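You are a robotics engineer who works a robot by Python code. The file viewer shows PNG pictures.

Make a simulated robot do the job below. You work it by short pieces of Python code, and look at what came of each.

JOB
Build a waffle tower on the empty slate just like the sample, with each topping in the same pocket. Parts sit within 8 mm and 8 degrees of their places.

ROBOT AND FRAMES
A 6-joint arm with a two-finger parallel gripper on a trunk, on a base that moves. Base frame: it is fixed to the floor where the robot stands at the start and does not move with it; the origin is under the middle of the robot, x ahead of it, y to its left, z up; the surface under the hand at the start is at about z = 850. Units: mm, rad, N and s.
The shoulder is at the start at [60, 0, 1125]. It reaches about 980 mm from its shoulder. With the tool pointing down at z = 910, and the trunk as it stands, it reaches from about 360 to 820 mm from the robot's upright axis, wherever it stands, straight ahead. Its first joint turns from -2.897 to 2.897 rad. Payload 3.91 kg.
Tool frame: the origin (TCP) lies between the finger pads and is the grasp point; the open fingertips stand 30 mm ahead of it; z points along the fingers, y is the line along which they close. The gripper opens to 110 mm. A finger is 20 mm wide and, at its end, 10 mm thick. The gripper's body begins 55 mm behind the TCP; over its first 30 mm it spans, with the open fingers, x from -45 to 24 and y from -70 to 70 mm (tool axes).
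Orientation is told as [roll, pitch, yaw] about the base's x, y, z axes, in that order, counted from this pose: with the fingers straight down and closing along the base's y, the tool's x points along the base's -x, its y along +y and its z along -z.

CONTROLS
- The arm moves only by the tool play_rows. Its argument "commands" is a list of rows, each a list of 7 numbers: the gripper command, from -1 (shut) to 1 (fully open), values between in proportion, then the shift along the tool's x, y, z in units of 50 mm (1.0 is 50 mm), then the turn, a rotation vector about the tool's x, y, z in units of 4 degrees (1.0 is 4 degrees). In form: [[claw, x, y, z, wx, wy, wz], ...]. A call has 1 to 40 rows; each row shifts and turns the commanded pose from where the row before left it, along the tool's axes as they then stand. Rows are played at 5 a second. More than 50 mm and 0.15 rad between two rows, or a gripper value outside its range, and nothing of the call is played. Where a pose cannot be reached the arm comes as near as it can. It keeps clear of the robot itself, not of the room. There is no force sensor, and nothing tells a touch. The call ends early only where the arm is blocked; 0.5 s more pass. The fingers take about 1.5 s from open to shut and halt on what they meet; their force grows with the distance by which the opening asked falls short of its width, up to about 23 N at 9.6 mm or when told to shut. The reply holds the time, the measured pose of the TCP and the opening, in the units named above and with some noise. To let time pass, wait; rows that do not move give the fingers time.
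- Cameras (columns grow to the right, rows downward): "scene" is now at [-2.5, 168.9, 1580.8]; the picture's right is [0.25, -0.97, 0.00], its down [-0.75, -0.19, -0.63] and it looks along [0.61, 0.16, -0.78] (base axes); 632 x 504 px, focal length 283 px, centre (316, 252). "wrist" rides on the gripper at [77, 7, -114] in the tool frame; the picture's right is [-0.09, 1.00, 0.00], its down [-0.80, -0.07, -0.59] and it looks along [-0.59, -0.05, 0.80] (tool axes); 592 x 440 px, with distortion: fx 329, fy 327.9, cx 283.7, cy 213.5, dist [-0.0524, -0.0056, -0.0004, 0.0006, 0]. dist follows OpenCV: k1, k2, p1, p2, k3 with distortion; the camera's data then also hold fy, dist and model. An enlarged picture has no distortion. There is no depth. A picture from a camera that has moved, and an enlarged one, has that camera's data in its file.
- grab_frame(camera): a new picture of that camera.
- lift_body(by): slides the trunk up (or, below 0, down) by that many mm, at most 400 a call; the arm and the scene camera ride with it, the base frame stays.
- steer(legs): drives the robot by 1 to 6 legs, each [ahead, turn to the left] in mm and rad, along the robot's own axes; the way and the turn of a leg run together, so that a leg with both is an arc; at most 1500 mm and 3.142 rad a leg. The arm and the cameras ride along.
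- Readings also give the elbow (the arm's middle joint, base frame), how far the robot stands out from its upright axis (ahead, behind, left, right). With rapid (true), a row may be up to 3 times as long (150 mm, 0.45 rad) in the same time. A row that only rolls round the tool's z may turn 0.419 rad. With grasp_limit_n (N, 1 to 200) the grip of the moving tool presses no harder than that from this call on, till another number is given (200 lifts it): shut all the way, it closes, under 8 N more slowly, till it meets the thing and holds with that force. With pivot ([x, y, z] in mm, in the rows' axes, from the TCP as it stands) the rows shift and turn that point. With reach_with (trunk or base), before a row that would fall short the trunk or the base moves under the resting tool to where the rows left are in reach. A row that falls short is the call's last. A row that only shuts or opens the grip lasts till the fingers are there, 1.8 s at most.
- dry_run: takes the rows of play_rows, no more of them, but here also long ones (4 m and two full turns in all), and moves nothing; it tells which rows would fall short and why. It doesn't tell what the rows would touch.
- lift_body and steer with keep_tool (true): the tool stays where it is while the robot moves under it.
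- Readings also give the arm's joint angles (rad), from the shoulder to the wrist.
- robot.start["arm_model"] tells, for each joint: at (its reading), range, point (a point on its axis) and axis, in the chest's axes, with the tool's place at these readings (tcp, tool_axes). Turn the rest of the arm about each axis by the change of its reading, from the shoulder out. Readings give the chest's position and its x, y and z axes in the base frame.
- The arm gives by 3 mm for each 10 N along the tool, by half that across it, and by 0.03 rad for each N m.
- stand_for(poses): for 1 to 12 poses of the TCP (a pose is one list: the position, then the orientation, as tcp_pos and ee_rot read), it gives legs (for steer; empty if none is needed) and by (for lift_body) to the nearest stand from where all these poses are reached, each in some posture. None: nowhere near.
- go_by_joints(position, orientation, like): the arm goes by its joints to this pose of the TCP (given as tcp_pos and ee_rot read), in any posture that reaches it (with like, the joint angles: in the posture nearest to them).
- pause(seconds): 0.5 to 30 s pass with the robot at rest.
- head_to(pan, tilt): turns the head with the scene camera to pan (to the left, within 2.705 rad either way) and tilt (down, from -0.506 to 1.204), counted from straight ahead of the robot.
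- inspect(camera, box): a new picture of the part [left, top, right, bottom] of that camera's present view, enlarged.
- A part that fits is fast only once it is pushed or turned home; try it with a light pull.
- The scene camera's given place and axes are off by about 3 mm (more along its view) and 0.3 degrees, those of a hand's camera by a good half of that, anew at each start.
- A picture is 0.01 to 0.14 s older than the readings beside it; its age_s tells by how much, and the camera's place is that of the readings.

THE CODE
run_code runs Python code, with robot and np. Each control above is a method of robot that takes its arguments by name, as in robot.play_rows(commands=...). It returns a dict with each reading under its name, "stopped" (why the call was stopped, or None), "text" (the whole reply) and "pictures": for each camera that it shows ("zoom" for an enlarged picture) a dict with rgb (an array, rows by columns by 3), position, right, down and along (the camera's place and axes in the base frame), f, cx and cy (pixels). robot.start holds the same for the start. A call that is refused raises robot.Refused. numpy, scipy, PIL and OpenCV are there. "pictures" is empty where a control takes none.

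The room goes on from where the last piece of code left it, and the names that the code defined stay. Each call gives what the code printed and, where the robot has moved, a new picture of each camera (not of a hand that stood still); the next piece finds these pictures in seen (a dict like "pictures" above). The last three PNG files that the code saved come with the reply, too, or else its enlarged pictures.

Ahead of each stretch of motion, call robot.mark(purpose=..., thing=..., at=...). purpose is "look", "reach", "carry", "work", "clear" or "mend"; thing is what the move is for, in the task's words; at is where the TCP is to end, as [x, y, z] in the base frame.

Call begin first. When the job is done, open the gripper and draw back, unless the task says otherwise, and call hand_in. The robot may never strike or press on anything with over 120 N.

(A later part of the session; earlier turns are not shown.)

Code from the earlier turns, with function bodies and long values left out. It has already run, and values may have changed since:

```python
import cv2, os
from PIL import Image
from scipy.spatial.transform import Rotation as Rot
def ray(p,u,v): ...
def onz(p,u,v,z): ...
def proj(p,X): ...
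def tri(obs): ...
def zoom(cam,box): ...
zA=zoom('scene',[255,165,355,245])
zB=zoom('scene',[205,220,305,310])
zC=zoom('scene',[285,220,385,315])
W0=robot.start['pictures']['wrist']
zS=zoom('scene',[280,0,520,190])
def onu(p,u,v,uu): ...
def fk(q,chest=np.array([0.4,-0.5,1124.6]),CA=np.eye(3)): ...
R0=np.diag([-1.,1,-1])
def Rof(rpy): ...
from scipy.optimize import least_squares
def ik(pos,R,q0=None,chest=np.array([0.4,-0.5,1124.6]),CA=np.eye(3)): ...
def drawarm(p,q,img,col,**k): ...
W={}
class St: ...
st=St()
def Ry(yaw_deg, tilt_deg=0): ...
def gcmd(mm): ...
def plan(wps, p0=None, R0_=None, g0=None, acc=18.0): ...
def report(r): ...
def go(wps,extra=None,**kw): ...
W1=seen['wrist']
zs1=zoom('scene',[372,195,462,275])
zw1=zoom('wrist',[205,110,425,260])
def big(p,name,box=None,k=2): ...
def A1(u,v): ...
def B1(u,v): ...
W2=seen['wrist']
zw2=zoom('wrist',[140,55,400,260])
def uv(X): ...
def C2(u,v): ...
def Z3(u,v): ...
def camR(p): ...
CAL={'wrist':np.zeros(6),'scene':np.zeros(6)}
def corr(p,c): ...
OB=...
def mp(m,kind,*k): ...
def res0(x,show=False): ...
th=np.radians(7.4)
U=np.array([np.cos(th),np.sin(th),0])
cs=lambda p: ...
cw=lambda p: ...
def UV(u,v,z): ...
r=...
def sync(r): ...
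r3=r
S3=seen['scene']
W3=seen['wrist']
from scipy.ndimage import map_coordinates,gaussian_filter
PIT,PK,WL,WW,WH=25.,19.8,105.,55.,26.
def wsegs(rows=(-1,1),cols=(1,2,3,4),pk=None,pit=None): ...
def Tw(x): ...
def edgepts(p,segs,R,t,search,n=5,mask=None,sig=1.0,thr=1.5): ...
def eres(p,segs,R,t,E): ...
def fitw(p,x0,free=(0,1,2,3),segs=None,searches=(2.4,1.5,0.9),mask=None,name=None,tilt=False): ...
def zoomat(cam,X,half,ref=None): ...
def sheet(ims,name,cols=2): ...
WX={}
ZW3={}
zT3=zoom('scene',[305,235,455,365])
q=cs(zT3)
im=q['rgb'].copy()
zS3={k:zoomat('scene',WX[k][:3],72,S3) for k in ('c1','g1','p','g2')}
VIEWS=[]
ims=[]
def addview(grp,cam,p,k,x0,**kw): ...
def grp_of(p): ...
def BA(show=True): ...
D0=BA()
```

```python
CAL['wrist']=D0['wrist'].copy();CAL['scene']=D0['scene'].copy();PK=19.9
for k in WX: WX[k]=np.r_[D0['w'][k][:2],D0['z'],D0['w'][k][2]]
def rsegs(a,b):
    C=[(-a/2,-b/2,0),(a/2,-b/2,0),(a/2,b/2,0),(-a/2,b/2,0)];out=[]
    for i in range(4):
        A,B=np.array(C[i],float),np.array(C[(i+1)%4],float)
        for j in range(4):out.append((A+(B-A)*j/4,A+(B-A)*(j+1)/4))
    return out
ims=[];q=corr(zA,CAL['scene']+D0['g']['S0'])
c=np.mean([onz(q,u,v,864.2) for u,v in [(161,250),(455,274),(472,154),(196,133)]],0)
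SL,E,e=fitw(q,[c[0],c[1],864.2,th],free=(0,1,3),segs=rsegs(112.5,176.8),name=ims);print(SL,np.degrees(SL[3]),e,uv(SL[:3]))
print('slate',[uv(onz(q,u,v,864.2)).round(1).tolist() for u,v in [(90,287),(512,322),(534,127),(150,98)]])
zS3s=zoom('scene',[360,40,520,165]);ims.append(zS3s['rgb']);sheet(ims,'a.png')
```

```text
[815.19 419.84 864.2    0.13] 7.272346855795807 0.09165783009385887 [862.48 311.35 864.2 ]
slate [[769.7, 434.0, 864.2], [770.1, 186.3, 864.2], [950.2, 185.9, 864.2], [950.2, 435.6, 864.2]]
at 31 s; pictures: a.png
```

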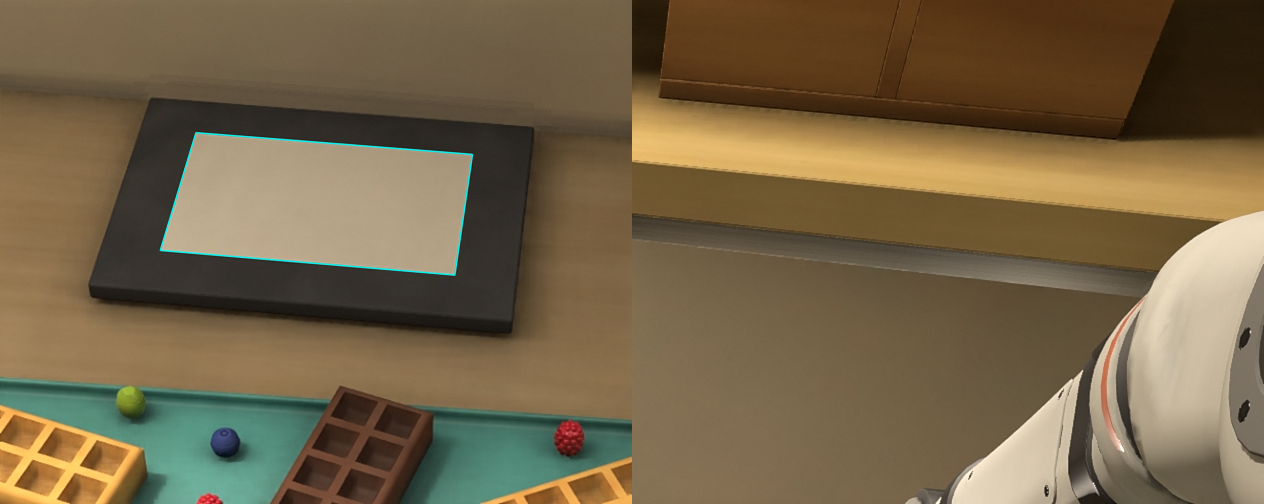

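```python
Xs,e=tri([(cs(zS),40,123),(cs(zS3s),1119-632,138)]);print(uv(Xs),e)
F=onz(cs(zS3s),300,191,Xs[2]);Fb=onu(cs(zS3s),300,246,F@U);Lb=onu(cs(zS3s),300,273,F@U+5);print(uv(F),uv(Fb),uv(Lb))
def chest():
    return dict(chest=np.array(st.last['chest position'],float),CA=np.array(st.last['chest axes'],float).T)
SH=(F@U,Lb[2])
def shelfclear(q,**k):
    pts,t,T=fk(q,**k);best=1e9
    for a,b,ra,rb in [(pts[2],pts[3],65,70),(pts[3],pts[4],70,55),(pts[4],pts[5],55,52)]:
        for s in np.linspace(0,1,25):
            X=a+(b-a)*s;du=max(SH[0]-X@U,0);dz=max(SH[1]-X[2],X[2]-1420,0);best=min(best,np.hypot(du,dz)-(ra+(rb-ra)*s))
    return best
q,e=ik(st.p,st.R,st.last['joint angles'],**chest());print(q,st.last['joint angles'],shelfclear(q,**chest()))
for z in (920,950,980,1010,1040):
    print(z,[round(shelfclear(ik(UV(u,300,z),Ry(0),q,**chest())[0],**chest())) for u in (560,620,680,740,800,860,900)])
```

```text
[ 670.74  288.91 1402.38] [0.031141082950902173, 0.031141082950901528]
[ 594.84  364.54 1402.38] [ 594.84  358.28 1382.68] [ 599.84  354.39 1370.46]
[-0.07  0.41  0.    2.02 -0.    0.72  0.33] [-0.073, 0.414, 0.0, 2.014, -0.003, 0.716, 0.333] 22.070471553924335
920 [69, 37, 12, 1, 5, 32, 73]
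950 [72, 37, 9, -10, -7, 18, 58]
980 [71, 33, 3, -17, -20, 5, 45]
1010 [65, 26, -5, -27, -33, -8, 33]
1040 [54, 16, -16, -38, -45, -21, 22]
at 31 s; pictures: none, as the robot has not moved
```

```python
zAr=zoom('scene',[400,20,632,215]);q0=st.last['joint angles'];pts,t,T=fk(q0,**chest());im=zAr['rgb'].copy();p=cs(zAr)
for X,rr in [(pts[3],65),(pts[4],50),(pts[4]*.67+pts[5]*.33,45),(pts[4]*.33+pts[5]*.67,42),(pts[5],42)]:
    u,v=proj(p,X)[0];cv2.circle(im,(int(u),int(v)),int(rr*p['f']/((X-p['position'])@p['along'])),(0,255,255),1)
Image.fromarray(im).resize((1264,1008)).save('a.png')
def shelfclear(q,**k):
    pts,t,T=fk(q,**k);best=1e9
    for a,b,ra,rb in [(pts[2],pts[3],65,68),(pts[3],pts[4],68,52),(pts[4],pts[5],52,45)]:
        for s in np.linspace(0,1,25):
            X=a+(b-a)*s;du=max(SH[0]-X@U,0);dz=max(SH[1]-X[2],X[2]-1420,0);best=min(best,np.hypot(du,dz)-(ra+(rb-ra)*s))
    return best
for dz in (0,-80,-120,-160):
    k=chest();k['chest'][2]+=dz;print('trunk',dz)
    for z in (950,980,1010):
        print(z,[round(shelfclear(ik(UV(u,300,z),Ry(0),q0,**k)[0],**k)) for u in (620,680,740,800,860)])
    for n,X in dict(cream=UV(427,360,886),far1=UV(900,241,922),far2=UV(900,354,950),far2up=UV(900,354,975),stick=UV(900,324,985),stickup=UV(900,324,1010),top=UV(862,311,975)).items():
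        q,e=ik(X,Ry(0),q0,**k);print('   ',n,round(q[3],2),round(e,1),end=';')
    print()
```

```text
trunk 0
950 [41, 12, -7, -4, 21]
980 [38, 7, -14, -17, 7]
1010 [31, -1, -23, -30, -6]
    cream 2.57 2.6;    far1 0.79 0.0;    far2 0.72 0.0;    far2up 0.7 0.0;    stick 0.73 0.0;    stickup 0.71 0.0;    top 1.04 0.0;
trunk -80
950 [77, 49, 32, 35, 64]
980 [69, 41, 23, 22, 52]
1010 [57, 29, 12, 10, 40]
    cream 2.57 1.1;    far1 0.75 0.0;    far2 0.64 0.0;    far2up 0.59 0.0;    stick 0.61 0.0;    stickup 0.54 0.0;    top 0.97 0.0;
trunk -120
950 [94, 68, 53, 56, 88]
980 [83, 58, 43, 43, 77]
1010 [69, 44, 30, 32, 65]
    cream 2.54 0.0;    far1 0.69 0.0;    far2 0.55 0.0;    far2up 0.46 0.0;    stick 0.48 0.0;    stickup 0.31 0.0;    top 0.9 0.0;
trunk -160
950 [110, 87, 74, 78, 113]
980 [96, 74, 62, 66, 102]
1010 [79, 59, 49, 55, 92]
    cream 2.5 0.0;    far1 0.6 0.0;    far2 0.37 0.0;    far2up 0.2 3.0;    stick 0.2 2.6;    stickup 0.2 9.0;    top 0.82 0.0;
at 31 s; pictures: a.png
```

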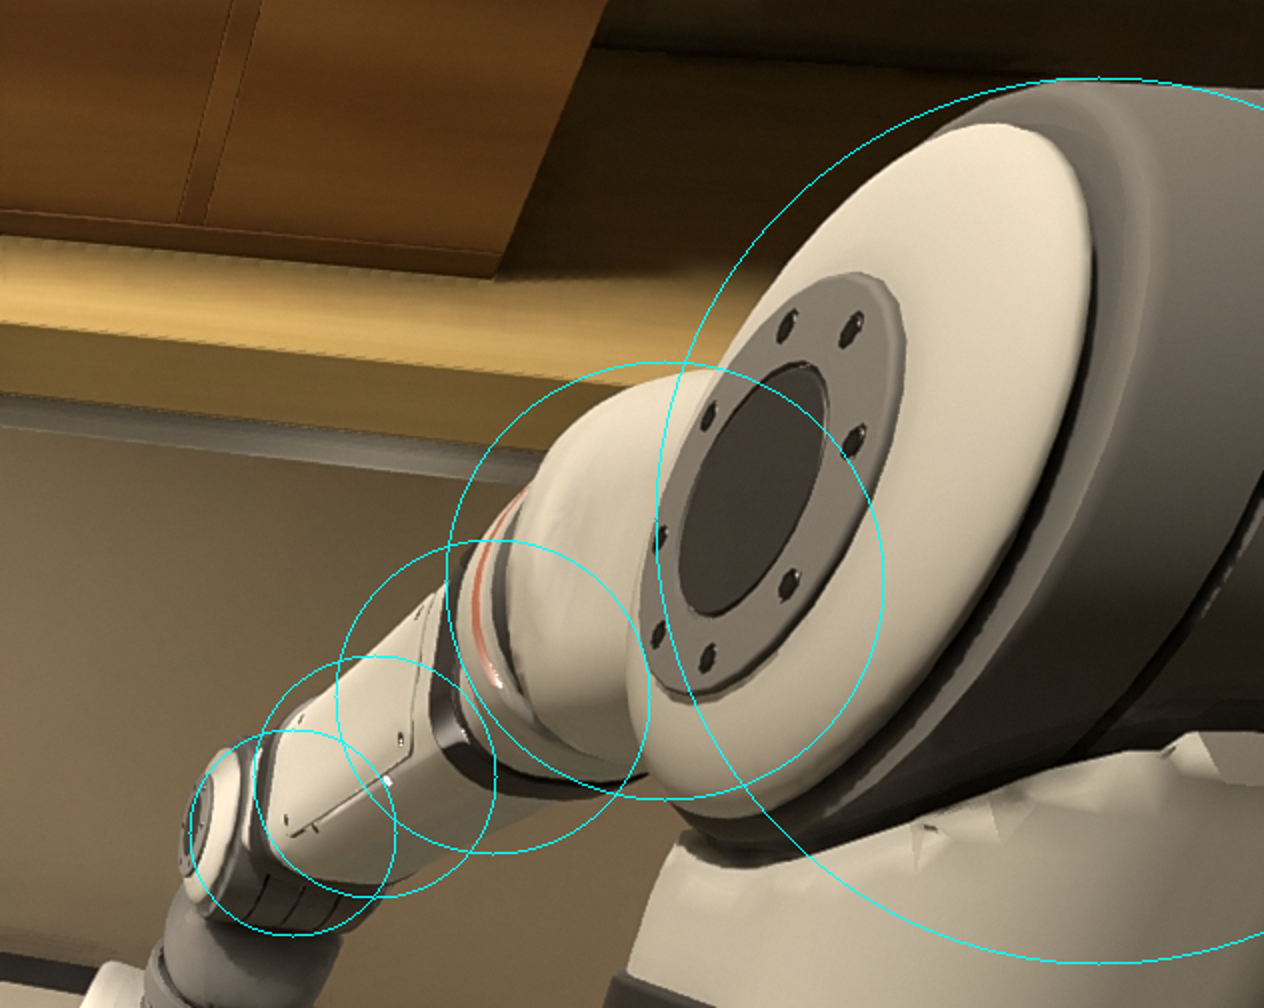

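```python
robot.mark(purpose='reach',thing='chocolate waffle',at=[597.8,343.1,891])
r=robot.lift_body(by=-95);print(r['text']);sync(r)
W4=robot.grab_frame(camera='wrist')['pictures']['wrist']
ims=[];z=zoomat('wrist',WX['c1'][:3],62,W4);x=addview('W4','wrist',z,'c1',WX['c1']);print(WX['c1'])
Image.fromarray(ims[0]).save('a.png')
```

```text
t: 33.1
tcp_pos: [582.1, 368.2, 920.2]
ee_rot: [-0.003, 0.002, -0.121]
finger_gap: 80.2
joint angles: [-0.073, 0.417, 0.0, 2.014, -0.003, 0.712, 0.333]
elbow: [321.3, 310.8, 1383.3]
trunk travel left (down, up): [-455.0, 155.0]
robot x, y, heading: [66.2, 261.7, 0.141]
stands out: [575.0, 260.0, 263.0, 263.0]
chest position: [66.8, 264.5, 1031.0]
chest axes: [[0.9906, 0.1367, -0.0002], [-0.1367, 0.9906, 0.0], [0.0002, 0.0001, 1.0]]
head pan, tilt: [0.25, 0.888]
W4 c1 [597.62 343.73 880.12] -8.0 148 0.024
[597.75 343.06 880.07  -0.14]
at 33 s; pictures: scene, wrist, a.png
```

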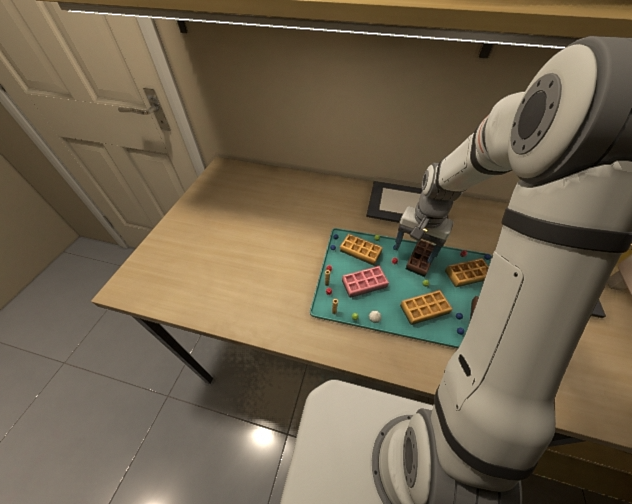

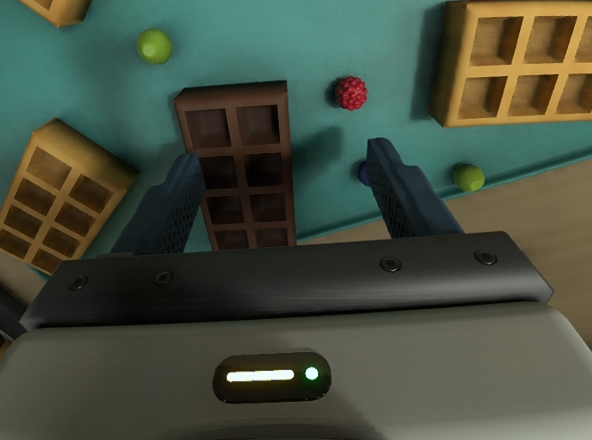

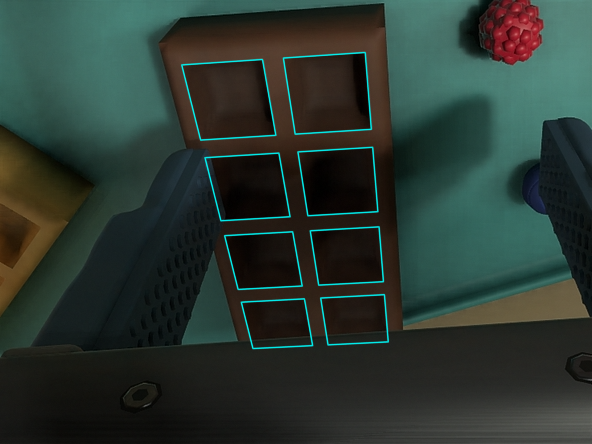

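```python
print('bracket',uv(onu(cs(seen['scene']),485,57,985)),uv(onu(cs(seen['scene']),183,33,985)))
WX['c1']=x.copy();c=x[:3].copy();R=Ry(np.degrees(x[3]))
st.g=gcmd(80)
robot.mark(purpose='reach',thing='chocolate waffle',at=[c[0],c[1],891])
r=go([dict(p=[c[0],c[1],917],R=R,r=8,v=18),dict(p=[c[0],c[1],891],v=14)])
r=robot.play_rows(commands=[[-1,0,0,0,0,0,0]],grasp_limit_n=14);st.g=-1;report(r)
```

```text
bracket [ 985.    227.54 1248.03] [ 985.   1060.63 1246.55]
t 34.8 tcp [598.9, 343.6, 891.4] rot [-0.3, 0.2, -7.8] gap 80.2 err [1.3, -0.1, 0.4] [-0.32, 0.22, 0.15] stopped None elbow [345.5, 302.5, 1368.2] chest [66.7, 264.5, 1030.9]
t 36.5 tcp [598.5, 343.6, 891.5] rot [-0.1, -0.1, -7.8] gap 54.7 err [0.9, -0.1, 0.5] [-0.07, -0.11, 0.15] stopped None elbow [344.0, 305.5, 1367.5] chest [66.7, 264.5, 1030.9]
at 37 s; pictures: scene, wrist
```

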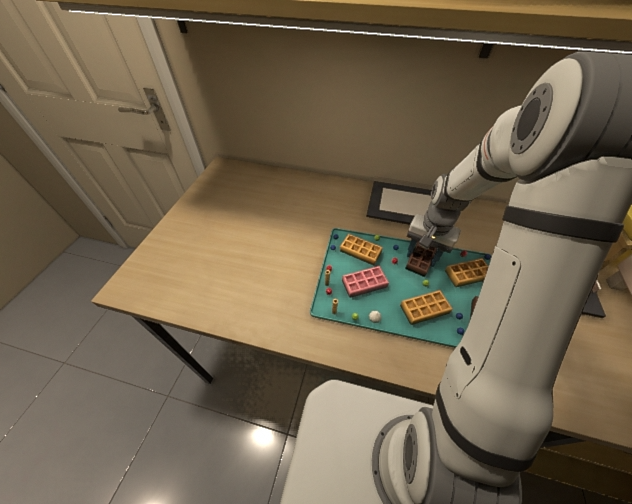

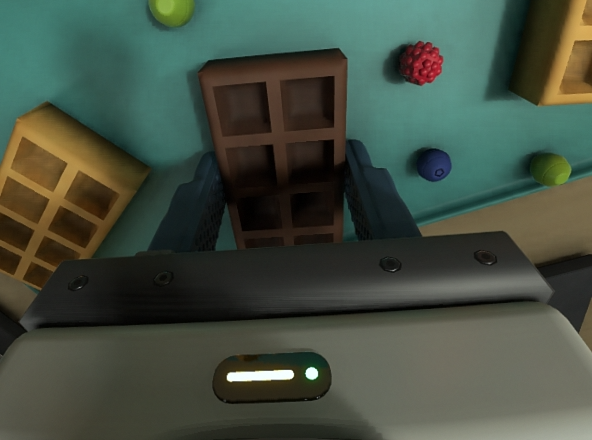

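```python
CW0=np.array(W0['position'])
def toolpose(r=None):
    r=r or st.last;return np.array(r['tcp_pos'],float),Rof(r['ee_rot'])
def totool(p,r):
    t,R=toolpose(r);return R.T@(p['position']-t),R.T@camR(p)
for p,rr in ((W0,robot.start),(W3,r3),(seen['wrist'],r)): a,b=totool(p,rr);print(a,(b.T*1000).round(1).tolist())
for i in range(3):
    g=robot.grab_frame(camera='wrist');print(g.keys(),g['pictures']['wrist']['position'],g.get('tcp_pos'))
```

```text
[  76.72    6.4  -115.82] [[-88.7, 996.0, 1.1], [-801.3, -70.8, -594.2], [-591.7, -53.6, 804.3]]
[  77.86    7.65 -113.57] [[-84.9, 996.4, 0.6], [-800.6, -67.8, -595.4], [-593.1, -51.1, 803.5]]
[  78.42    6.51 -112.76] [[-86.9, 996.3, -0.4], [-801.0, -70.1, -594.4], [-592.3, -51.4, 804.0]]
dict_keys(['stopped', 'text', 'taken', 'pictures']) [ 521.5  360.9 1004.1] None
dict_keys(['stopped', 'text', 'taken', 'pictures']) [ 521.5  360.9 1004.1] None
dict_keys(['stopped', 'text', 'taken', 'pictures']) [ 521.5  360.9 1004.1] None
at 37 s; pictures: none, as the robot has not moved
```

```python
rr1=dict(tcp_pos=[597.7,134.3,1041.1],ee_rot=[0.003,-0.107,-0.98]);rr2=dict(tcp_pos=[748.0,94.9,1006.9],ee_rot=np.radians([0.1,-12,-104.9]));rr4=dict(tcp_pos=[582.1,368.2,920.2],ee_rot=[-0.003,0.002,-0.121])
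for p,rr in ((W1,rr1),(W2,rr2),(W4,rr4)): a,b=totool(p,rr);print(a,(b.T*1000).round(1).tolist())
W5=seen['wrist']
print(fk(st.last['joint angles'],**chest())[1],st.last['tcp_pos'])
ims=[];z=zoomat('wrist',WX['c1'][:3],48,W5)
x,E,e=fitw(cw(z),WX['c1'],segs=wsegs(cols=(1,2,3)),name=ims,tilt=True);print(x[:3],np.degrees(x[3:]),e)
x,E,e=fitw(cw(z),WX['c1'],segs=wsegs(cols=(1,2,3)),name=ims);print(x[:3],np.degrees(x[3:]),e)
Image.fromarray(ims[0]).save('a.png')
```

```text
[  77.47    6.53 -114.81] [[-86.6, 996.2, -0.9], [-800.6, -70.3, -595.1], [-592.8, -51.0, 803.7]]
[  77.79    6.82 -112.83] [[-86.2, 996.3, 0.5], [-801.1, -68.9, -594.6], [-592.3, -51.7, 804.0]]
[  78.41    7.98 -114.97] [[-87.3, 996.2, 0.1], [-800.9, -70.1, -594.6], [-592.3, -52.0, 804.1]]
[597.8  343.53 890.44] [598.5, 343.6, 891.5]
[598.76 343.78 879.74] [-7.96 -0.13  0.08] 0.024252790401564212
[598.79 343.77 879.71] [-7.94] 0.02409495527105488
at 37 s; pictures: a.png
```

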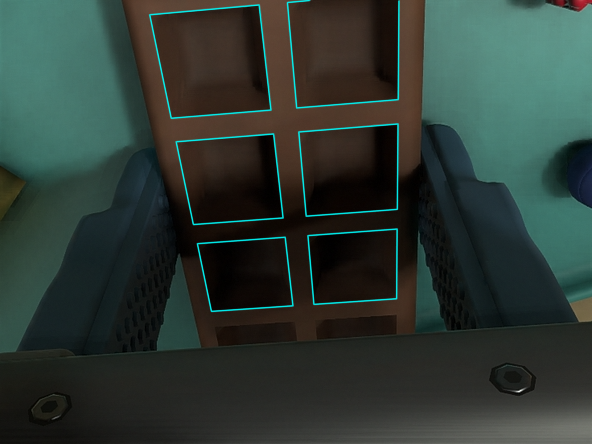

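```python
CT=np.array([77.5,7.0,-114.1]);_M=np.array([[-86.8,996.2,0.15],[-800.9,-69.7,-594.7],[-592.5,-51.8,804.0]]).T/1000;_u,_,_v=np.linalg.svd(_M);CR=_u@_v
def toolcam(p):
    uu,_,vt=np.linalg.svd(camR(p));R=(uu@vt)@CR.T;return p['position']-R@CT,R
def yawof(R): return np.degrees(np.arctan2(-R[1,0],-R[0,0]))
def inhand(p,x):
    t,R=toolcam(p);Rw=Rot.from_euler('z',x[3]).as_matrix()
    if len(x)>4:Rw=Rw@Rot.from_rotvec([x[4],x[5],0]).as_matrix()
    return R.T@(x[:3]-t),R.T@Rw
hp,hR=inhand(z,x);print('in hand',hp,np.degrees(Rot.from_matrix(hR@R0.T).as_rotvec()),'tool',toolcam(z)[0],st.p)
th=SL[3];U=np.array([np.cos(th),np.sin(th),0]); V=np.array([-np.sin(th),np.cos(th),0]);TH=np.degrees(th)
def SLP(du,dv,z): return np.array([SL[0],SL[1],0])+U*du+V*dv+[0,0,z]
def checkpath(wps):
    rows,poses=plan(wps);q=st.last['joint angles'];k=chest();mc=1e9;me=0
    for p,R,g in poses:
        q,e=ik(p,R,q,**k);mc=min(mc,shelfclear(q,**k));me=max(me,e)
    print('rows',len(rows),'shelf',round(mc),'ikerr',round(me,1),'q end',np.round(q,2).tolist());return mc>12 and me<1
R=Ry(TH);tg=SLP(0,0,890.0)-R@hp;print(tg)
wps=[dict(p=st.p+[0,0,38],r=18,v=25),dict(p=tg+[0,0,30],R=R,r=18,v=42),dict(p=tg+[0,0,8],v=16),dict(p=tg,v=7)]
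if checkpath(wps):
    robot.mark(purpose='carry',thing='chocolate waffle',at=tg.tolist())
    r=go(wps)
    W6=robot.grab_frame(camera='wrist')['pictures']['wrist'];print(toolcam(W6)[0]-st.p)
```

```text
in hand [-1.18  0.65 10.44] [-0.02  0.1   0.09] tool [597.51 343.3  890.14] [597.62 343.73 891.  ]
[814.11 419.05 900.44]
rows 34 shelf 45 ikerr 0.0 q end [-0.07, 0.97, 0.0, 1.03, -0.0, 1.14, 0.08]
t 43.8 tcp [814.5, 419.1, 901.3] rot [0.1, 0.1, 7.5] gap 54.7 err [0.4, 0.0, 0.9] [0.1, 0.13, 0.23] stopped None elbow [467.9, 345.6, 1225.4] chest [66.8, 264.5, 1030.9]
[0.16 1.57 1.7 ]
at 44 s; pictures: scene, wrist
```

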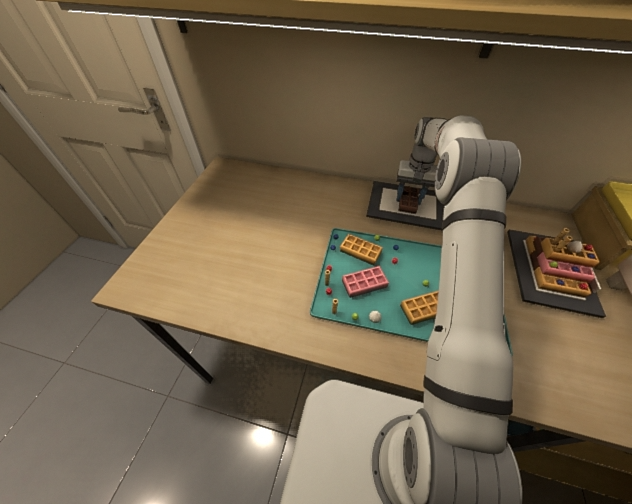

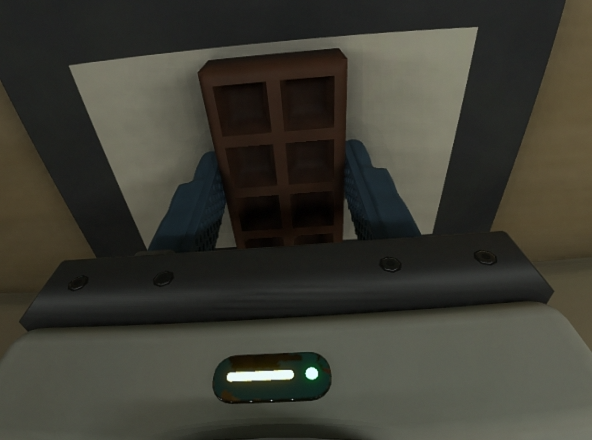

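```python
ims=[];z=zoomat('wrist',SLP(0,0,890),48,W6)
x,E,e=fitw(cw(z),np.r_[SLP(0,0,891),th],segs=wsegs(cols=(1,2,3)),name=ims,tilt=True);print(x[:3],np.degrees(x[3:]),e,inhand(z,x)[0])
zp=zoom('wrist',[40,0,520,260])
ps=rsegs(112.5,176.8);ps=[s for s in ps if max(s[0][0],s[1][0])<30]
ps=[s for s in ps if abs(s[0][1]+s[1][1])/2>30]
xp,E,e=fitw(cw(zp),SL,segs=ps,name=ims,searches=(3,2,1));print(xp[:3],np.degrees(xp[3]),e,'waffle-paper',uv(x[:3]-xp[:3]))
sheet(ims,'a.png')
```

```text
[815.3  421.44 891.68] [7.17 0.01 0.29] 0.03471206405371814 [-1.17  0.67 10.46]
[815.08 419.01 864.99] 7.089990433214918 0.008341141184182853 waffle-paper [ 0.53  2.39 26.68]
at 44 s; pictures: a.png
```

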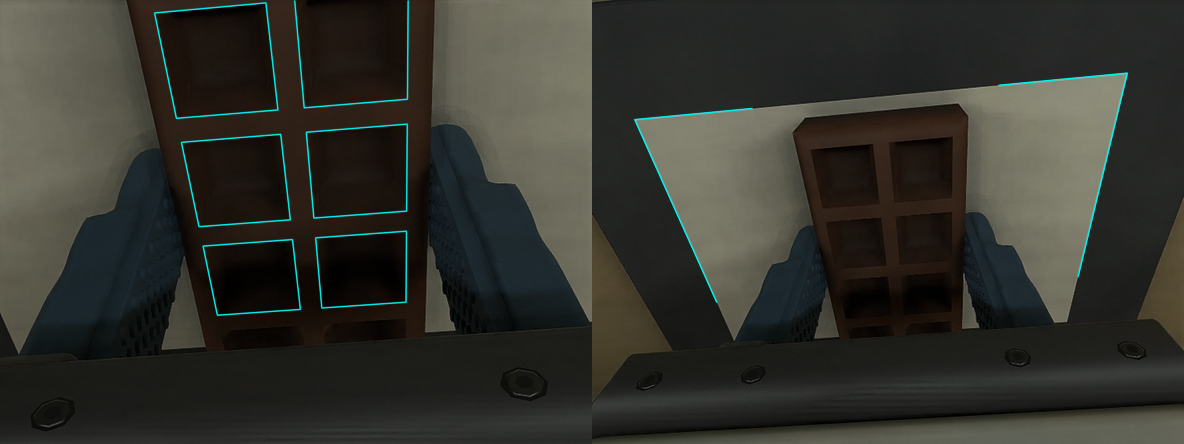

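```python
SL=np.r_[(xp[:2]*2+SL[:2])/3,864.6,SL[3]]
tg=st.p-V*2.2+[0,0,-1.0]
robot.mark(purpose='carry',thing='chocolate waffle',at=tg.tolist())
r=go([dict(p=tg,v=3)])
W7=robot.grab_frame(camera='wrist')['pictures']['wrist'];print(toolcam(W7)[0]-st.p)
z=zoomat('wrist',SLP(0,0,890),48,W7);x,E,e=fitw(cw(z),np.r_[SLP(0,0,891),th],segs=wsegs(cols=(1,2,3)))
zp=zoom('wrist',[40,0,520,260]);xp,E,e=fitw(cw(zp),SL,segs=ps,searches=(3,2,1));print(x,xp,'waffle-paper',uv(x[:3]-xp[:3]))
PL={'c1':x.copy()}
def release(mm,**kw):
    r=robot.play_rows(commands=[[gcmd(mm),0,0,0,0,0,0]],**kw);st.g=gcmd(mm);report(r);return r
robot.mark(purpose='clear',thing='chocolate waffle',at=(st.p+[0,0,35]).tolist())
release(68)
c=WX['g1'];R=Ry(np.degrees(c[3])+90);tg=np.array([c[0],c[1],924])
wps=[dict(p=st.p+[0,0,42],r=14,v=25),dict(p=tg+[15,-5,14],R=R,g=1,r=25),dict(p=tg,v=20)]
if checkpath(wps):
    robot.mark(purpose='reach',thing='golden waffle',at=[c[0],c[1],891])
    r=go(wps)
    W8=robot.grab_frame(camera='wrist')['pictures']['wrist'];print(toolcam(W8)[0]-st.p)
    ims=[];z=zoomat('wrist',c[:3],62,W8);x=addview('W8','wrist',z,'g1',c);print(c,inhand(z,x)[0]);Image.fromarray(ims[0]).save('a.png')
```

```text
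t 44.4 tcp [814.4, 418.7, 902.2] rot [0.0, 0.0, 7.5] gap 54.7 err [0.0, 1.8, 2.8] [0.0, 0.0, 0.23] stopped None elbow [470.8, 344.1, 1225.1] chest [66.5, 264.6, 1031.0]
[-0.16 -0.84  3.64]
[814.88 421.67 892.27   0.13] [817.75 438.39 826.28   0.13] waffle-paper [ -4.97 -16.22  65.98]
t 45.3 tcp [813.9, 417.1, 900.8] rot [0.0, 0.0, 7.5] gap 67.8 err [-0.5, 0.2, 1.4] [0.0, 0.0, 0.23] stopped None elbow [469.9, 348.1, 1227.2] chest [66.8, 264.5, 1030.9]
rows 11 shelf 44 ikerr 0.0 q end [-0.36, 0.47, 0.0, 1.92, -0.0, 0.76, 0.62]
t 48.0 tcp [563.9, 506.3, 926.3] rot [0.1, 0.1, -6.9] gap 107.9 err [1.7, -1.0, 2.3] [0.07, 0.11, 0.44] stopped None elbow [313.5, 370.0, 1374.6] chest [66.8, 264.6, 1030.9]
[ 0.55 -0.43  3.25]
W8 g1 [563.31 507.02 881.4 ] -97.37 160 0.027
[562.2  507.26 880.07  -1.7 ] [-0.62  0.23 45.85]
at 48 s; pictures: scene, wrist, a.png
```

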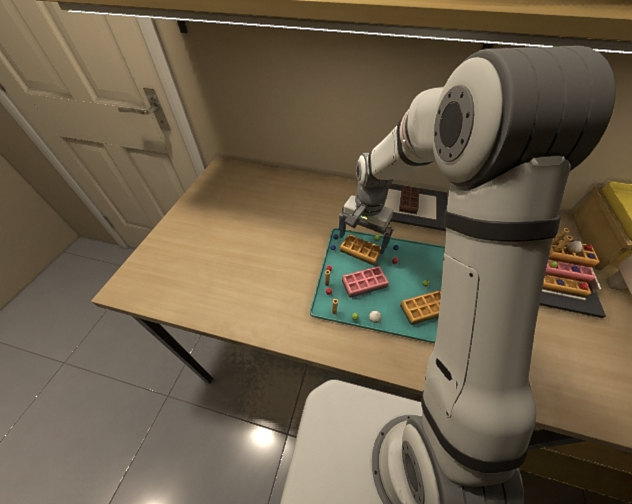

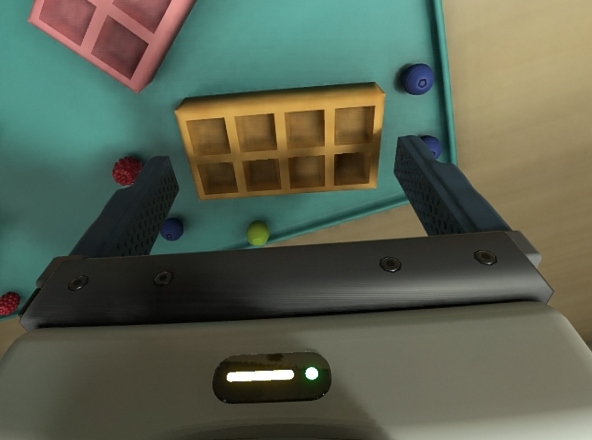

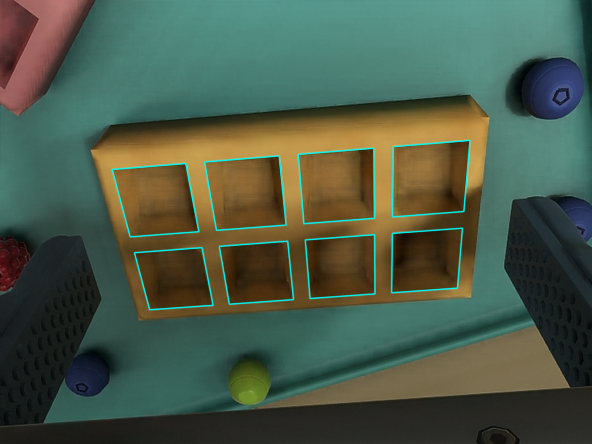

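```python
CT=np.array([77.5,6.35,-114.1])
def wcam(p):
    # wrist picture placed at the commanded tool pose (free of the readings' noise)
    q=dict(p);q['position']=st.p+st.R@CT;q['right'],q['down'],q['along']=(st.R@CR).T;return corr(q,CAL['wrist'])
def grabw():
    p=robot.grab_frame(camera='wrist')['pictures']['wrist'];return p
def filt(gain=0.3):
    p=grabw();t,R=toolcam(p);t=t+R@[0,-0.65,0];m=(t+np.array(st.last['tcp_pos']))/2;d=m-st.p;st.p=st.p+gain*d
    a=(Rot.from_matrix(R@st.R.T).as_rotvec()+Rot.from_matrix(Rof(st.last['ee_rot'])@st.R.T).as_rotvec())/2;st.R=Rot.from_rotvec(gain*a).as_matrix()@st.R
    print('filt',d.round(1).tolist(),np.degrees(a).round(2).tolist());return p
def seew(x0,half=62,ref=None,**kw):
    ref=wcam(ref or grabw());z=wcam(zoomat('wrist',x0[:3],half,ref));ims=[];x,E,e=fitw(z,x0,name=ims,**kw)
    print('waffle',x[:3].round(2).tolist(),np.degrees(x[3:]).round(2).tolist(),len(E),round(e,3),'in tool',(st.R.T@(x[:3]-st.p)).round(2).tolist());return x,ims[0]
def grip(n):
    r=robot.play_rows(commands=[[-1,0,0,0,0,0,0]],grasp_limit_n=n);st.g=-1;report(r);return r
st.p=st.p+[0.3,0,1.8];filt()
x,im=seew(WX['g1'])
R=Ry(np.degrees(x[3])+90);tg=x[:3]+[0,0,10.5]
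robot.mark(purpose='reach',thing='golden waffle',at=tg.tolist())
r=go([dict(p=tg+[0,0,26],R=R,v=8),dict(p=tg,v=9)])
x2,im=seew(x,58);Image.fromarray(im).save('a.png');print(x2-x)
```

```text
filt [0.8, -0.7, 1.0] [0.07, 0.1, 0.37]
waffle [563.29, 506.58, 880.27] [-97.54] 160 0.023 in tool [-0.62, -0.41, 45.82]
t 49.5 tcp [560.7, 505.1, 890.8] rot [0.1, 0.1, -7.5] gap 107.9 err [-2.6, -1.5, 0.0] [0.13, 0.1, 0.04] stopped None elbow [331.4, 380.2, 1359.4] chest [66.6, 264.5, 1030.9]
waffle [563.79, 506.9, 880.35] [-97.28] 158 0.036 in tool [-0.46, 0.39, 10.42]
[0.51 0.32 0.08 0.  ]
at 49 s; pictures: scene, wrist, a.png
```

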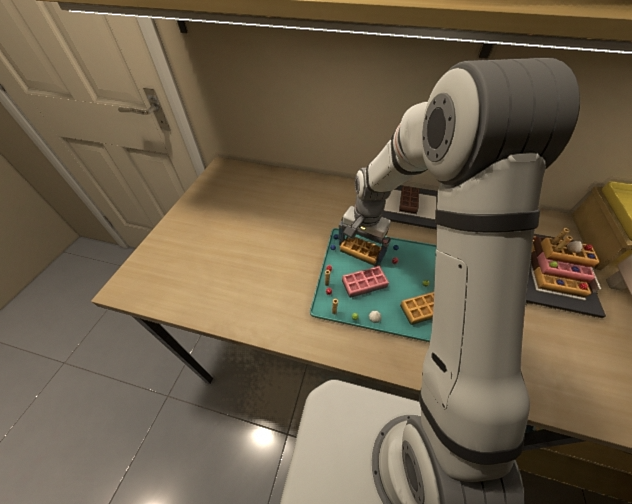

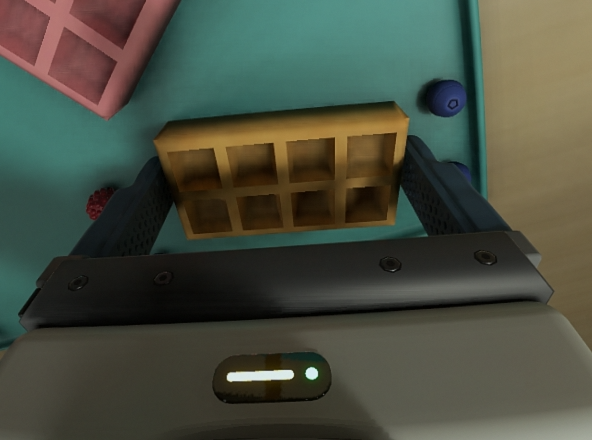

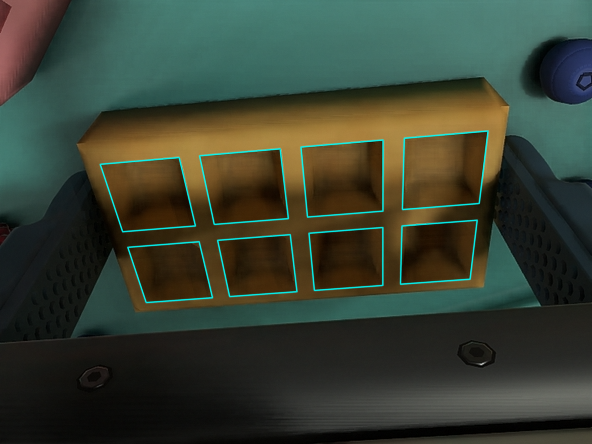

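```python
grip(16)
x,im=seew(x2,58);hp=st.R.T@(x[:3]-st.p);hyaw=np.degrees(x[3])-yawof(st.R);print(hp,hyaw)
def wrap(a,c,per=180): return a+per*np.round((c-a)/per)
def toolfor(X,ang,near):
    R=Ry(wrap(ang-hyaw,near));return np.array(X)-R@hp,R
DW=57.5
tg,R=toolfor(SLP(0,-DW,890.4),TH,-83)
wps=[dict(p=st.p+[0,0,48],r=20,v=25),dict(p=tg+[0,0,46]-V*4,R=R,r=20,v=42),dict(p=tg+[0,0,31],v=16)]
if 103<st.last['finger_gap']<106.5 and checkpath(wps):
    robot.mark(purpose='carry',thing='golden waffle',at=tg.tolist())
    r=go(wps);p=filt()
    xc,im1=seew(np.r_[SLP(0,0,890.5),th],62,p,segs=wsegs(rows=(1,)))
    xh,im2=seew(np.r_[st.p+st.R@hp,th],58,p)
    sheet([im1,im2],'a.png');print(uv(xc[:3]-SLP(0,0,0)),uv(xh[:3]-xc[:3]))
```

```text
t 50.6 tcp [561.0, 505.2, 890.4] rot [0.1, 0.2, -7.5] gap 104.4 err [-2.3, -1.4, -0.4] [0.14, 0.21, 0.04] stopped None elbow [331.0, 380.4, 1356.2] chest [66.7, 264.5, 1030.9]
waffle [563.67, 506.52, 880.63] [-97.28] 157 0.037 in tool [-0.39, -0.01, 10.14]
[-0.39 -0.01 10.14] -89.74177667631393
rows 54 shelf 41 ikerr 0.0 q end [0.01, 0.94, 0.0, 1.01, -0.0, 1.19, 1.58]
t 62.3 tcp [821.9, 362.7, 933.0] rot [-0.1, -0.2, -82.8] gap 104.4 err [-0.5, 0.1, 1.5] [-0.18, 0.04, 0.14] stopped None elbow [470.4, 314.0, 1238.7] chest [66.8, 264.6, 1030.9]
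filt [-0.8, -0.2, 1.8] [-0.12, -0.02, 0.08]
waffle [817.0, 419.95, 890.72] [7.37] 59 0.017 in tool [57.61, 1.94, 41.31]
waffle [822.18, 362.14, 921.9] [7.28] 159 0.033 in tool [-0.41, -0.0, 10.17]
[  1.95   0.42 890.72] [ -2.17 -58.    31.17]
at 62 s; pictures: scene, wrist, a.png
```

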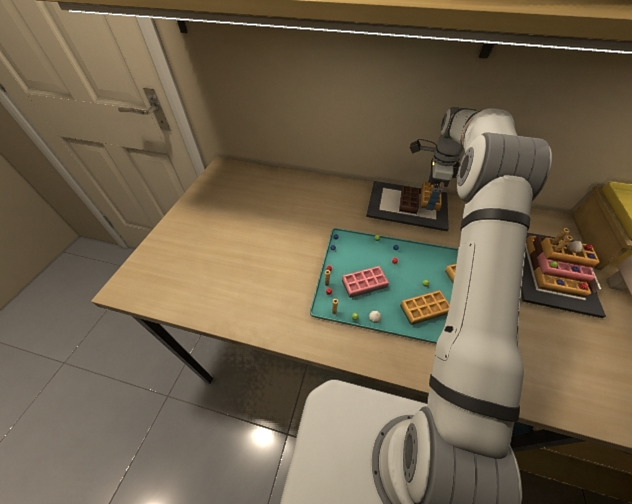

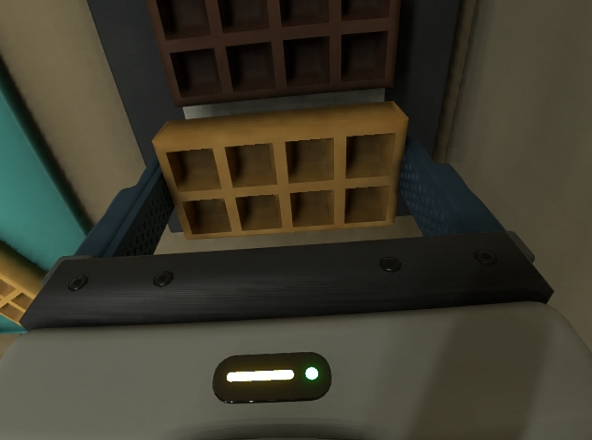

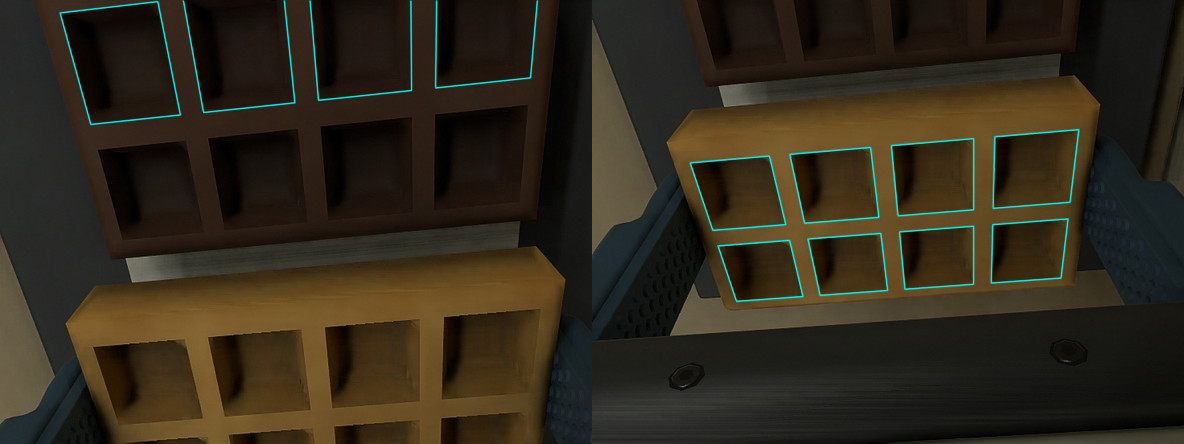

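```python
import inspect as _i
def plan(wps,p0=None,R0_=None,g0=None,acc=14.):
    P=[st.p.copy() if p0 is None else np.array(p0,float)];Rs=[st.R.copy() if R0_ is None else R0_];G=[st.g if g0 is None else g0];Vs=[];Br=[0]
    for w in wps:
        P.append(np.array(w.get('p',P[-1]),float));Rs.append(w.get('R',Rs[-1]));G.append(w.get('g',G[-1]));Vs.append(float(w.get('v',42.)));Br.append(w.get('r',0))
    n=len(wps);L=[];RV=[]
    for i in range(n):
        rv=Rot.from_matrix(Rs[i].T@Rs[i+1]).as_rotvec();RV.append(rv)
        L.append(max(np.linalg.norm(P[i+1]-P[i]),np.linalg.norm(rv)/0.135*Vs[i],1e-3))
    C=np.r_[0,np.cumsum(L)]
    def lin(s):
        i=int(np.clip(np.searchsorted(C,s,side='right')-1,0,n-1));f=(s-C[i])/L[i]
        return P[i]+(P[i+1]-P[i])*f,Rs[i]@Rot.from_rotvec(RV[i]*f).as_matrix(),(G[i+1] if f>0.05 else G[i]),Vs[i]
    def at(s):
        p,R,g,v=lin(s)
        for k in range(1,n):
            r=min(Br[k],L[k-1]*0.5,L[k]*0.5)
            if r>0 and abs(s-C[k])<r:
                t=(s-C[k]+r)/(2*r);a=lin(C[k]-r)[0];b=lin(C[k]+r)[0]
                p=(1-t)**2*a+2*t*(1-t)*P[k]+t*t*b
        return p,R,g,v
    S=np.linspace(0,C[-1],max(int(C[-1]*2),20));ds=S[1]-S[0]
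    v=np.array([lin(s)[3] for s in S],float);v[0]=v[-1]=1.0
    for i in range(1,len(S)):v[i]=min(v[i],np.sqrt(v[i-1]**2+2*acc*ds))
    for i in range(len(S)-2,-1,-1):v[i]=min(v[i],np.sqrt(v[i+1]**2+2*acc*ds))
    T=np.r_[0,np.cumsum(ds/((v[1:]+v[:-1])/2))];N=int(np.ceil(T[-1]))
    poses=[at(np.interp(T[-1]*k/N,T,S))[:3] for k in range(1,N+1)]
    poses[-1]=(P[-1],Rs[-1],G[-1])
    rows=[];p,R=P[0],Rs[0]
    for q,Q,g in poses:
        rows.append([float(g)]+(R.T@(q-p)/50).tolist()+(Rot.from_matrix(R.T@Q).as_rotvec()/np.radians(4)).tolist());p,R=q,Q
    return rows,poses
xc,im1=seew(xc,62,p);print(uv(xh[:3]-xc[:3]))
hp=st.R.T@(xh[:3]-st.p);hyaw=np.degrees(xh[3])-yawof(st.R)
tg,R=toolfor(xc[:3]-V*DW+U*-0.5+[0,0,-0.3],(np.degrees(xc[3])+TH)/2,-83)
robot.mark(purpose='carry',thing='golden waffle',at=tg.tolist())
r=go([dict(p=tg+[0,0,26]-V*0.5,R=R,v=6),dict(p=tg+[0,0,6],v=9),dict(p=tg,v=5)]);p=filt()
xc2,im1=seew(xc,62,p);xh,im2=seew(np.r_[st.p+st.R@hp,th],58,p);print(uv(xh[:3]-xc2[:3]));sheet([im1,im2],'a.png')
```

```text
waffle [817.0, 419.99, 890.71] [7.4] 140 0.03 in tool [57.65, 1.94, 41.32]
[ -2.17 -58.04  31.19]
t 63.7 tcp [824.1, 363.3, 900.4] rot [-0.1, -0.1, -82.8] gap 104.4 err [0.4, 0.0, -0.2] [-0.06, 0.05, 0.06] stopped None elbow [473.1, 318.4, 1224.9] chest [66.7, 264.5, 1031.0]
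filt [-0.6, 0.1, 0.9] [-0.03, 0.03, -0.02]
waffle [816.49, 420.23, 890.55] [7.44] 142 0.022 in tool [57.35, 0.02, 10.3]
waffle [823.59, 362.9, 890.68] [7.33] 159 0.03 in tool [-0.42, -0.01, 10.17]
[ -0.21 -57.76   0.13]
at 64 s; pictures: scene, wrist, a.png
```

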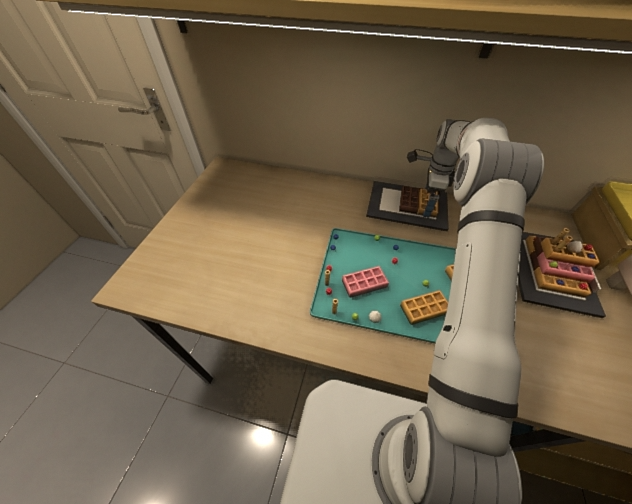

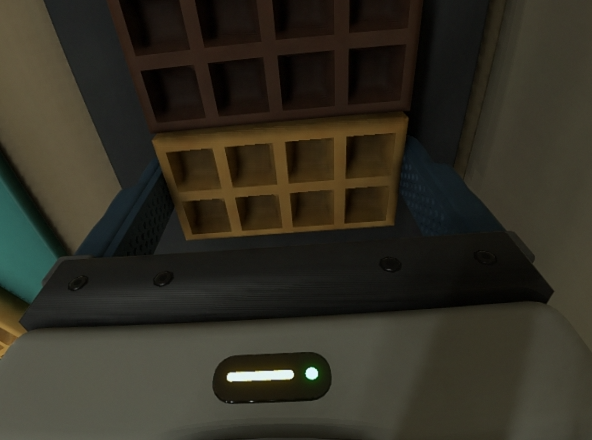

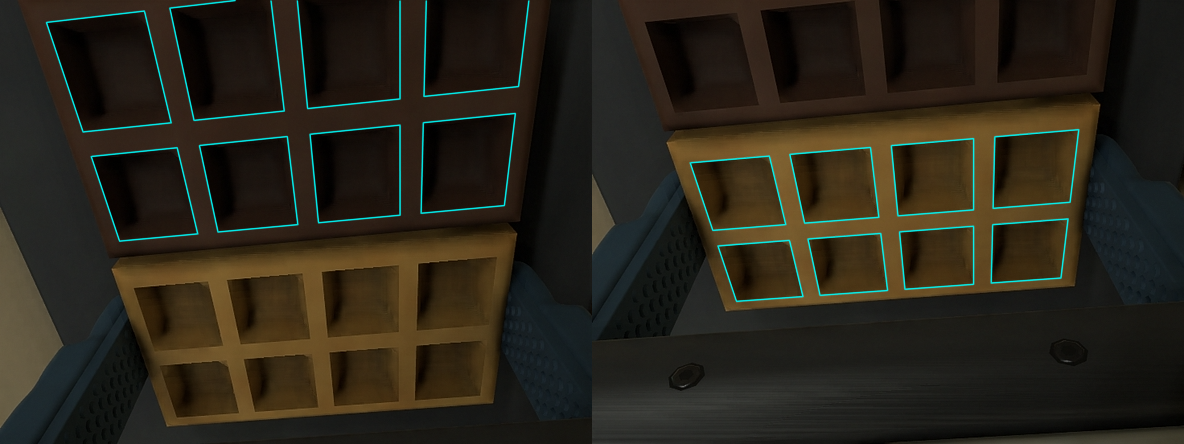

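```python
PL['c1']=xc2.copy();PL['gR']=xh.copy()
robot.mark(purpose='clear',thing='golden waffle',at=(st.p+[0,0,35]).tolist())
release(110)
def topre(k,near,name,lift=36,via=None):
    c=WX[k];R=Ry(wrap(np.degrees(c[3])+90,near));tg=np.array([c[0],c[1],925])
    d=st.p-tg;d[2]=0;d/=np.linalg.norm(d)
    wps=[dict(p=st.p+[0,0,22],v=10),dict(p=st.p+[0,0,lift+8],r=10,v=18)]+(via or [])+[dict(p=tg+d*15+[0,0,14],R=R,g=1,r=25),dict(p=tg,v=20)]
    if not checkpath(wps):return None
    robot.mark(purpose='reach',thing=name,at=[c[0],c[1],891])
    r=go(wps);p=filt();x,im=seew(c,62,p);print(c);Image.fromarray(im).save('a.png');return x
if st.last['finger_gap']>108.5: x=topre('g3',36,'golden waffle')
```

```text
t 64.7 tcp [824.4, 363.4, 899.9] rot [-0.1, -0.1, -82.8] gap 109.9 err [0.8, 0.1, -1.0] [-0.05, 0.04, 0.06] stopped None elbow [473.1, 318.4, 1224.9] chest [66.8, 264.5, 1030.9]
rows 22 shelf 40 ikerr 0.0 q end [0.25, 0.42, 0.0, 2.0, 0.0, 0.73, -0.75]
t 69.5 tcp [593.0, 218.5, 926.4] rot [0.0, -0.1, 36.4] gap 109.9 err [-0.6, 0.4, 1.4] [0.03, -0.05, 0.16] stopped None elbow [319.7, 247.2, 1383.3] chest [66.7, 264.4, 1030.9]
filt [-0.2, 0.0, 1.6] [0.04, -0.03, 0.07]
waffle [594.71, 217.15, 880.27] [-53.76] 159 0.025 in tool [-0.34, -1.51, 45.2]
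[593.61 218.15 880.07  -0.94]
at 70 s; pictures: scene, wrist, a.png
```

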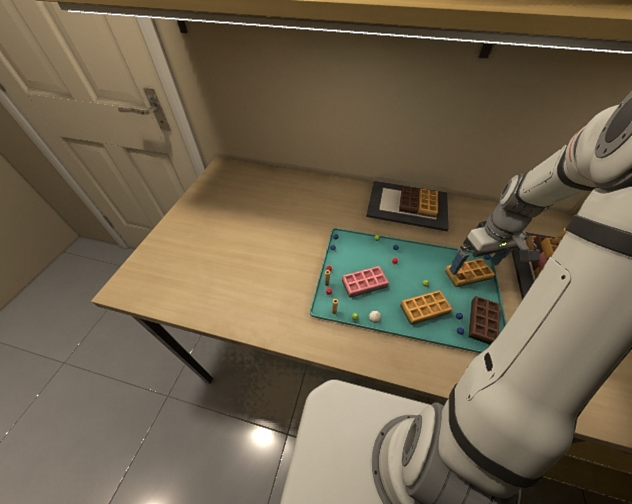

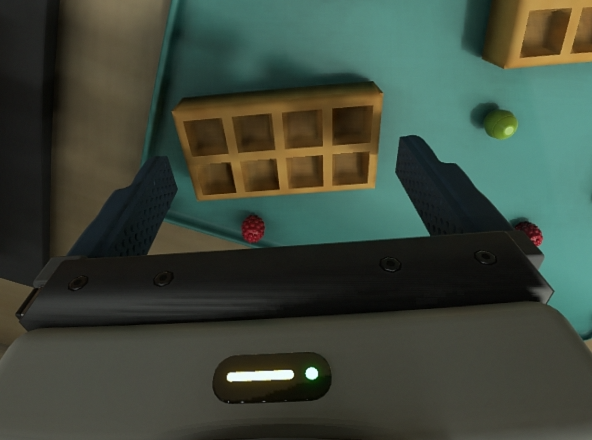

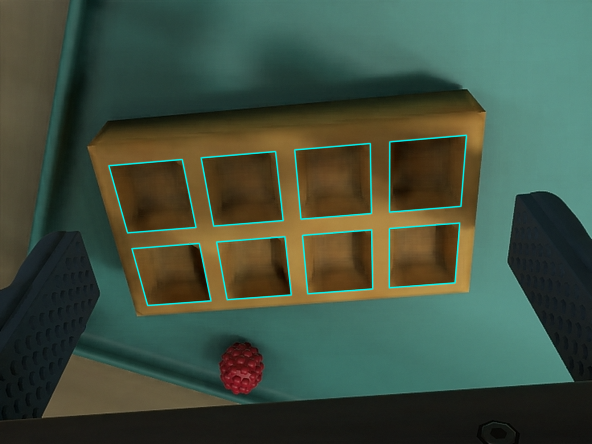

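```python
S9=seen['scene'];zsl=zoomat('scene',SLP(0,0,880),120,S9);ims=[]
xp,E,e=fitw(cs(zsl),SL,free=(0,1,3),segs=[s for s in rsegs(112.5,176.8) if (s[0][1]+s[1][1])/2>45 or max(s[0][0],s[1][0])<-50],searches=(4,2.5,1.5),name=ims);print('paper',xp,e)
for k in ('c1','gR'):
    xx,E,e=fitw(cs(zsl),PL[k],free=(0,1,3),name=ims);print(k,uv(xx[:3]-xp[:3]),np.degrees(xx[3]),e)
zL9=zoom('scene',[305,222,405,328]);zR9=zoom('scene',[395,240,505,350])
def pickw(x,near):
    global hp,hyaw
    R=Ry(wrap(np.degrees(x[3])+90,near));tg=x[:3]+[0,0,10.5]
    r=go([dict(p=tg+[0,0,26],R=R,v=8),dict(p=tg,v=10)])
    x2,im=seew(x,58)
    if abs((st.R.T@(x2[:3]-st.p))[2]-10.5)>2.5: Image.fromarray(im).save('bad.png');return False
    grip(16);x,im=seew(x2,58);hp=st.R.T@(x[:3]-st.p);hyaw=np.degrees(x[3])-yawof(st.R)
    return 103<st.last['finger_gap']<106.5
def carryw(X,near,name,hover=31,lift=48,side=None):
    tg,R=toolfor(X,TH,near);side=np.zeros(3) if side is None else side
    wps=[dict(p=st.p+[0,0,lift],r=20,v=25),dict(p=tg+[0,0,hover+14]+side,R=R,r=20,v=42),dict(p=tg+[0,0,hover],v=16)]
    if not checkpath(wps):return None
    robot.mark(purpose='carry',thing=name,at=tg.tolist());go(wps);return filt()
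robot.mark(purpose='reach',thing='golden waffle',at=(x[:3]+[0,0,10.5]).tolist())
if pickw(x,36):
    p=carryw(PL['c1'][:3]+V*DW,97,'golden waffle',lift=52)
    xc,im1=seew(PL['c1'],62,p);xh,im2=seew(np.r_[st.p+st.R@hp,th],58,p);print(uv(xh[:3]-xc[:3]));sheet([im1,im2]+ims[:2],'a.png')
```

```text
paper [815.53 418.86 864.6    0.13] 0.03345293677234449
c1 [ 0.73 -0.03 25.95] 7.4400231465385165 0.05643249358239686
gR [  0.56 -57.97  26.08] 7.291298493107566 0.04457225000079588
t 71.0 tcp [593.6, 217.4, 890.8] rot [0.0, -0.1, 36.3] gap 109.9 err [-1.1, 0.2, 0.0] [0.07, -0.09, 0.08] stopped None elbow [347.2, 247.0, 1367.6] chest [66.6, 264.5, 1030.9]
waffle [594.96, 216.18, 881.18] [-53.78] 158 0.031 in tool [0.37, -0.92, 9.59]
t 72.1 tcp [593.4, 216.7, 890.0] rot [0.0, 0.0, 36.3] gap 104.6 err [-1.3, -0.5, -0.8] [0.0, 0.0, 0.08] stopped None elbow [347.2, 247.0, 1367.6] chest [66.6, 264.5, 1030.9]
waffle [594.25, 216.79, 881.72] [-53.73] 157 0.028 in tool [0.59, -0.02, 9.05]
rows 14 shelf 39 ikerr 0.0 q end [-0.15, 0.97, 0.0, 0.94, -0.0, 1.23, -1.41]
t 75.3 tcp [808.2, 477.9, 929.9] rot [-0.1, -0.1, 97.3] gap 104.6 err [-0.9, 0.1, -0.7] [0.07, -0.11, 0.05] stopped None elbow [465.2, 373.2, 1225.7] chest [66.9, 264.6, 1030.9]
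filt [-0.4, -0.5, -0.7] [0.06, -0.14, -0.02]
waffle [816.48, 421.79, 892.64] [7.39] 122 0.057 in tool [56.43, -0.37, 37.73]
waffle [809.09, 477.2, 921.27] [7.29] 156 0.026 in tool [0.52, -0.03, 9.12]
[-0.32 55.9  28.62]
at 75 s; pictures: scene, wrist, a.png
```

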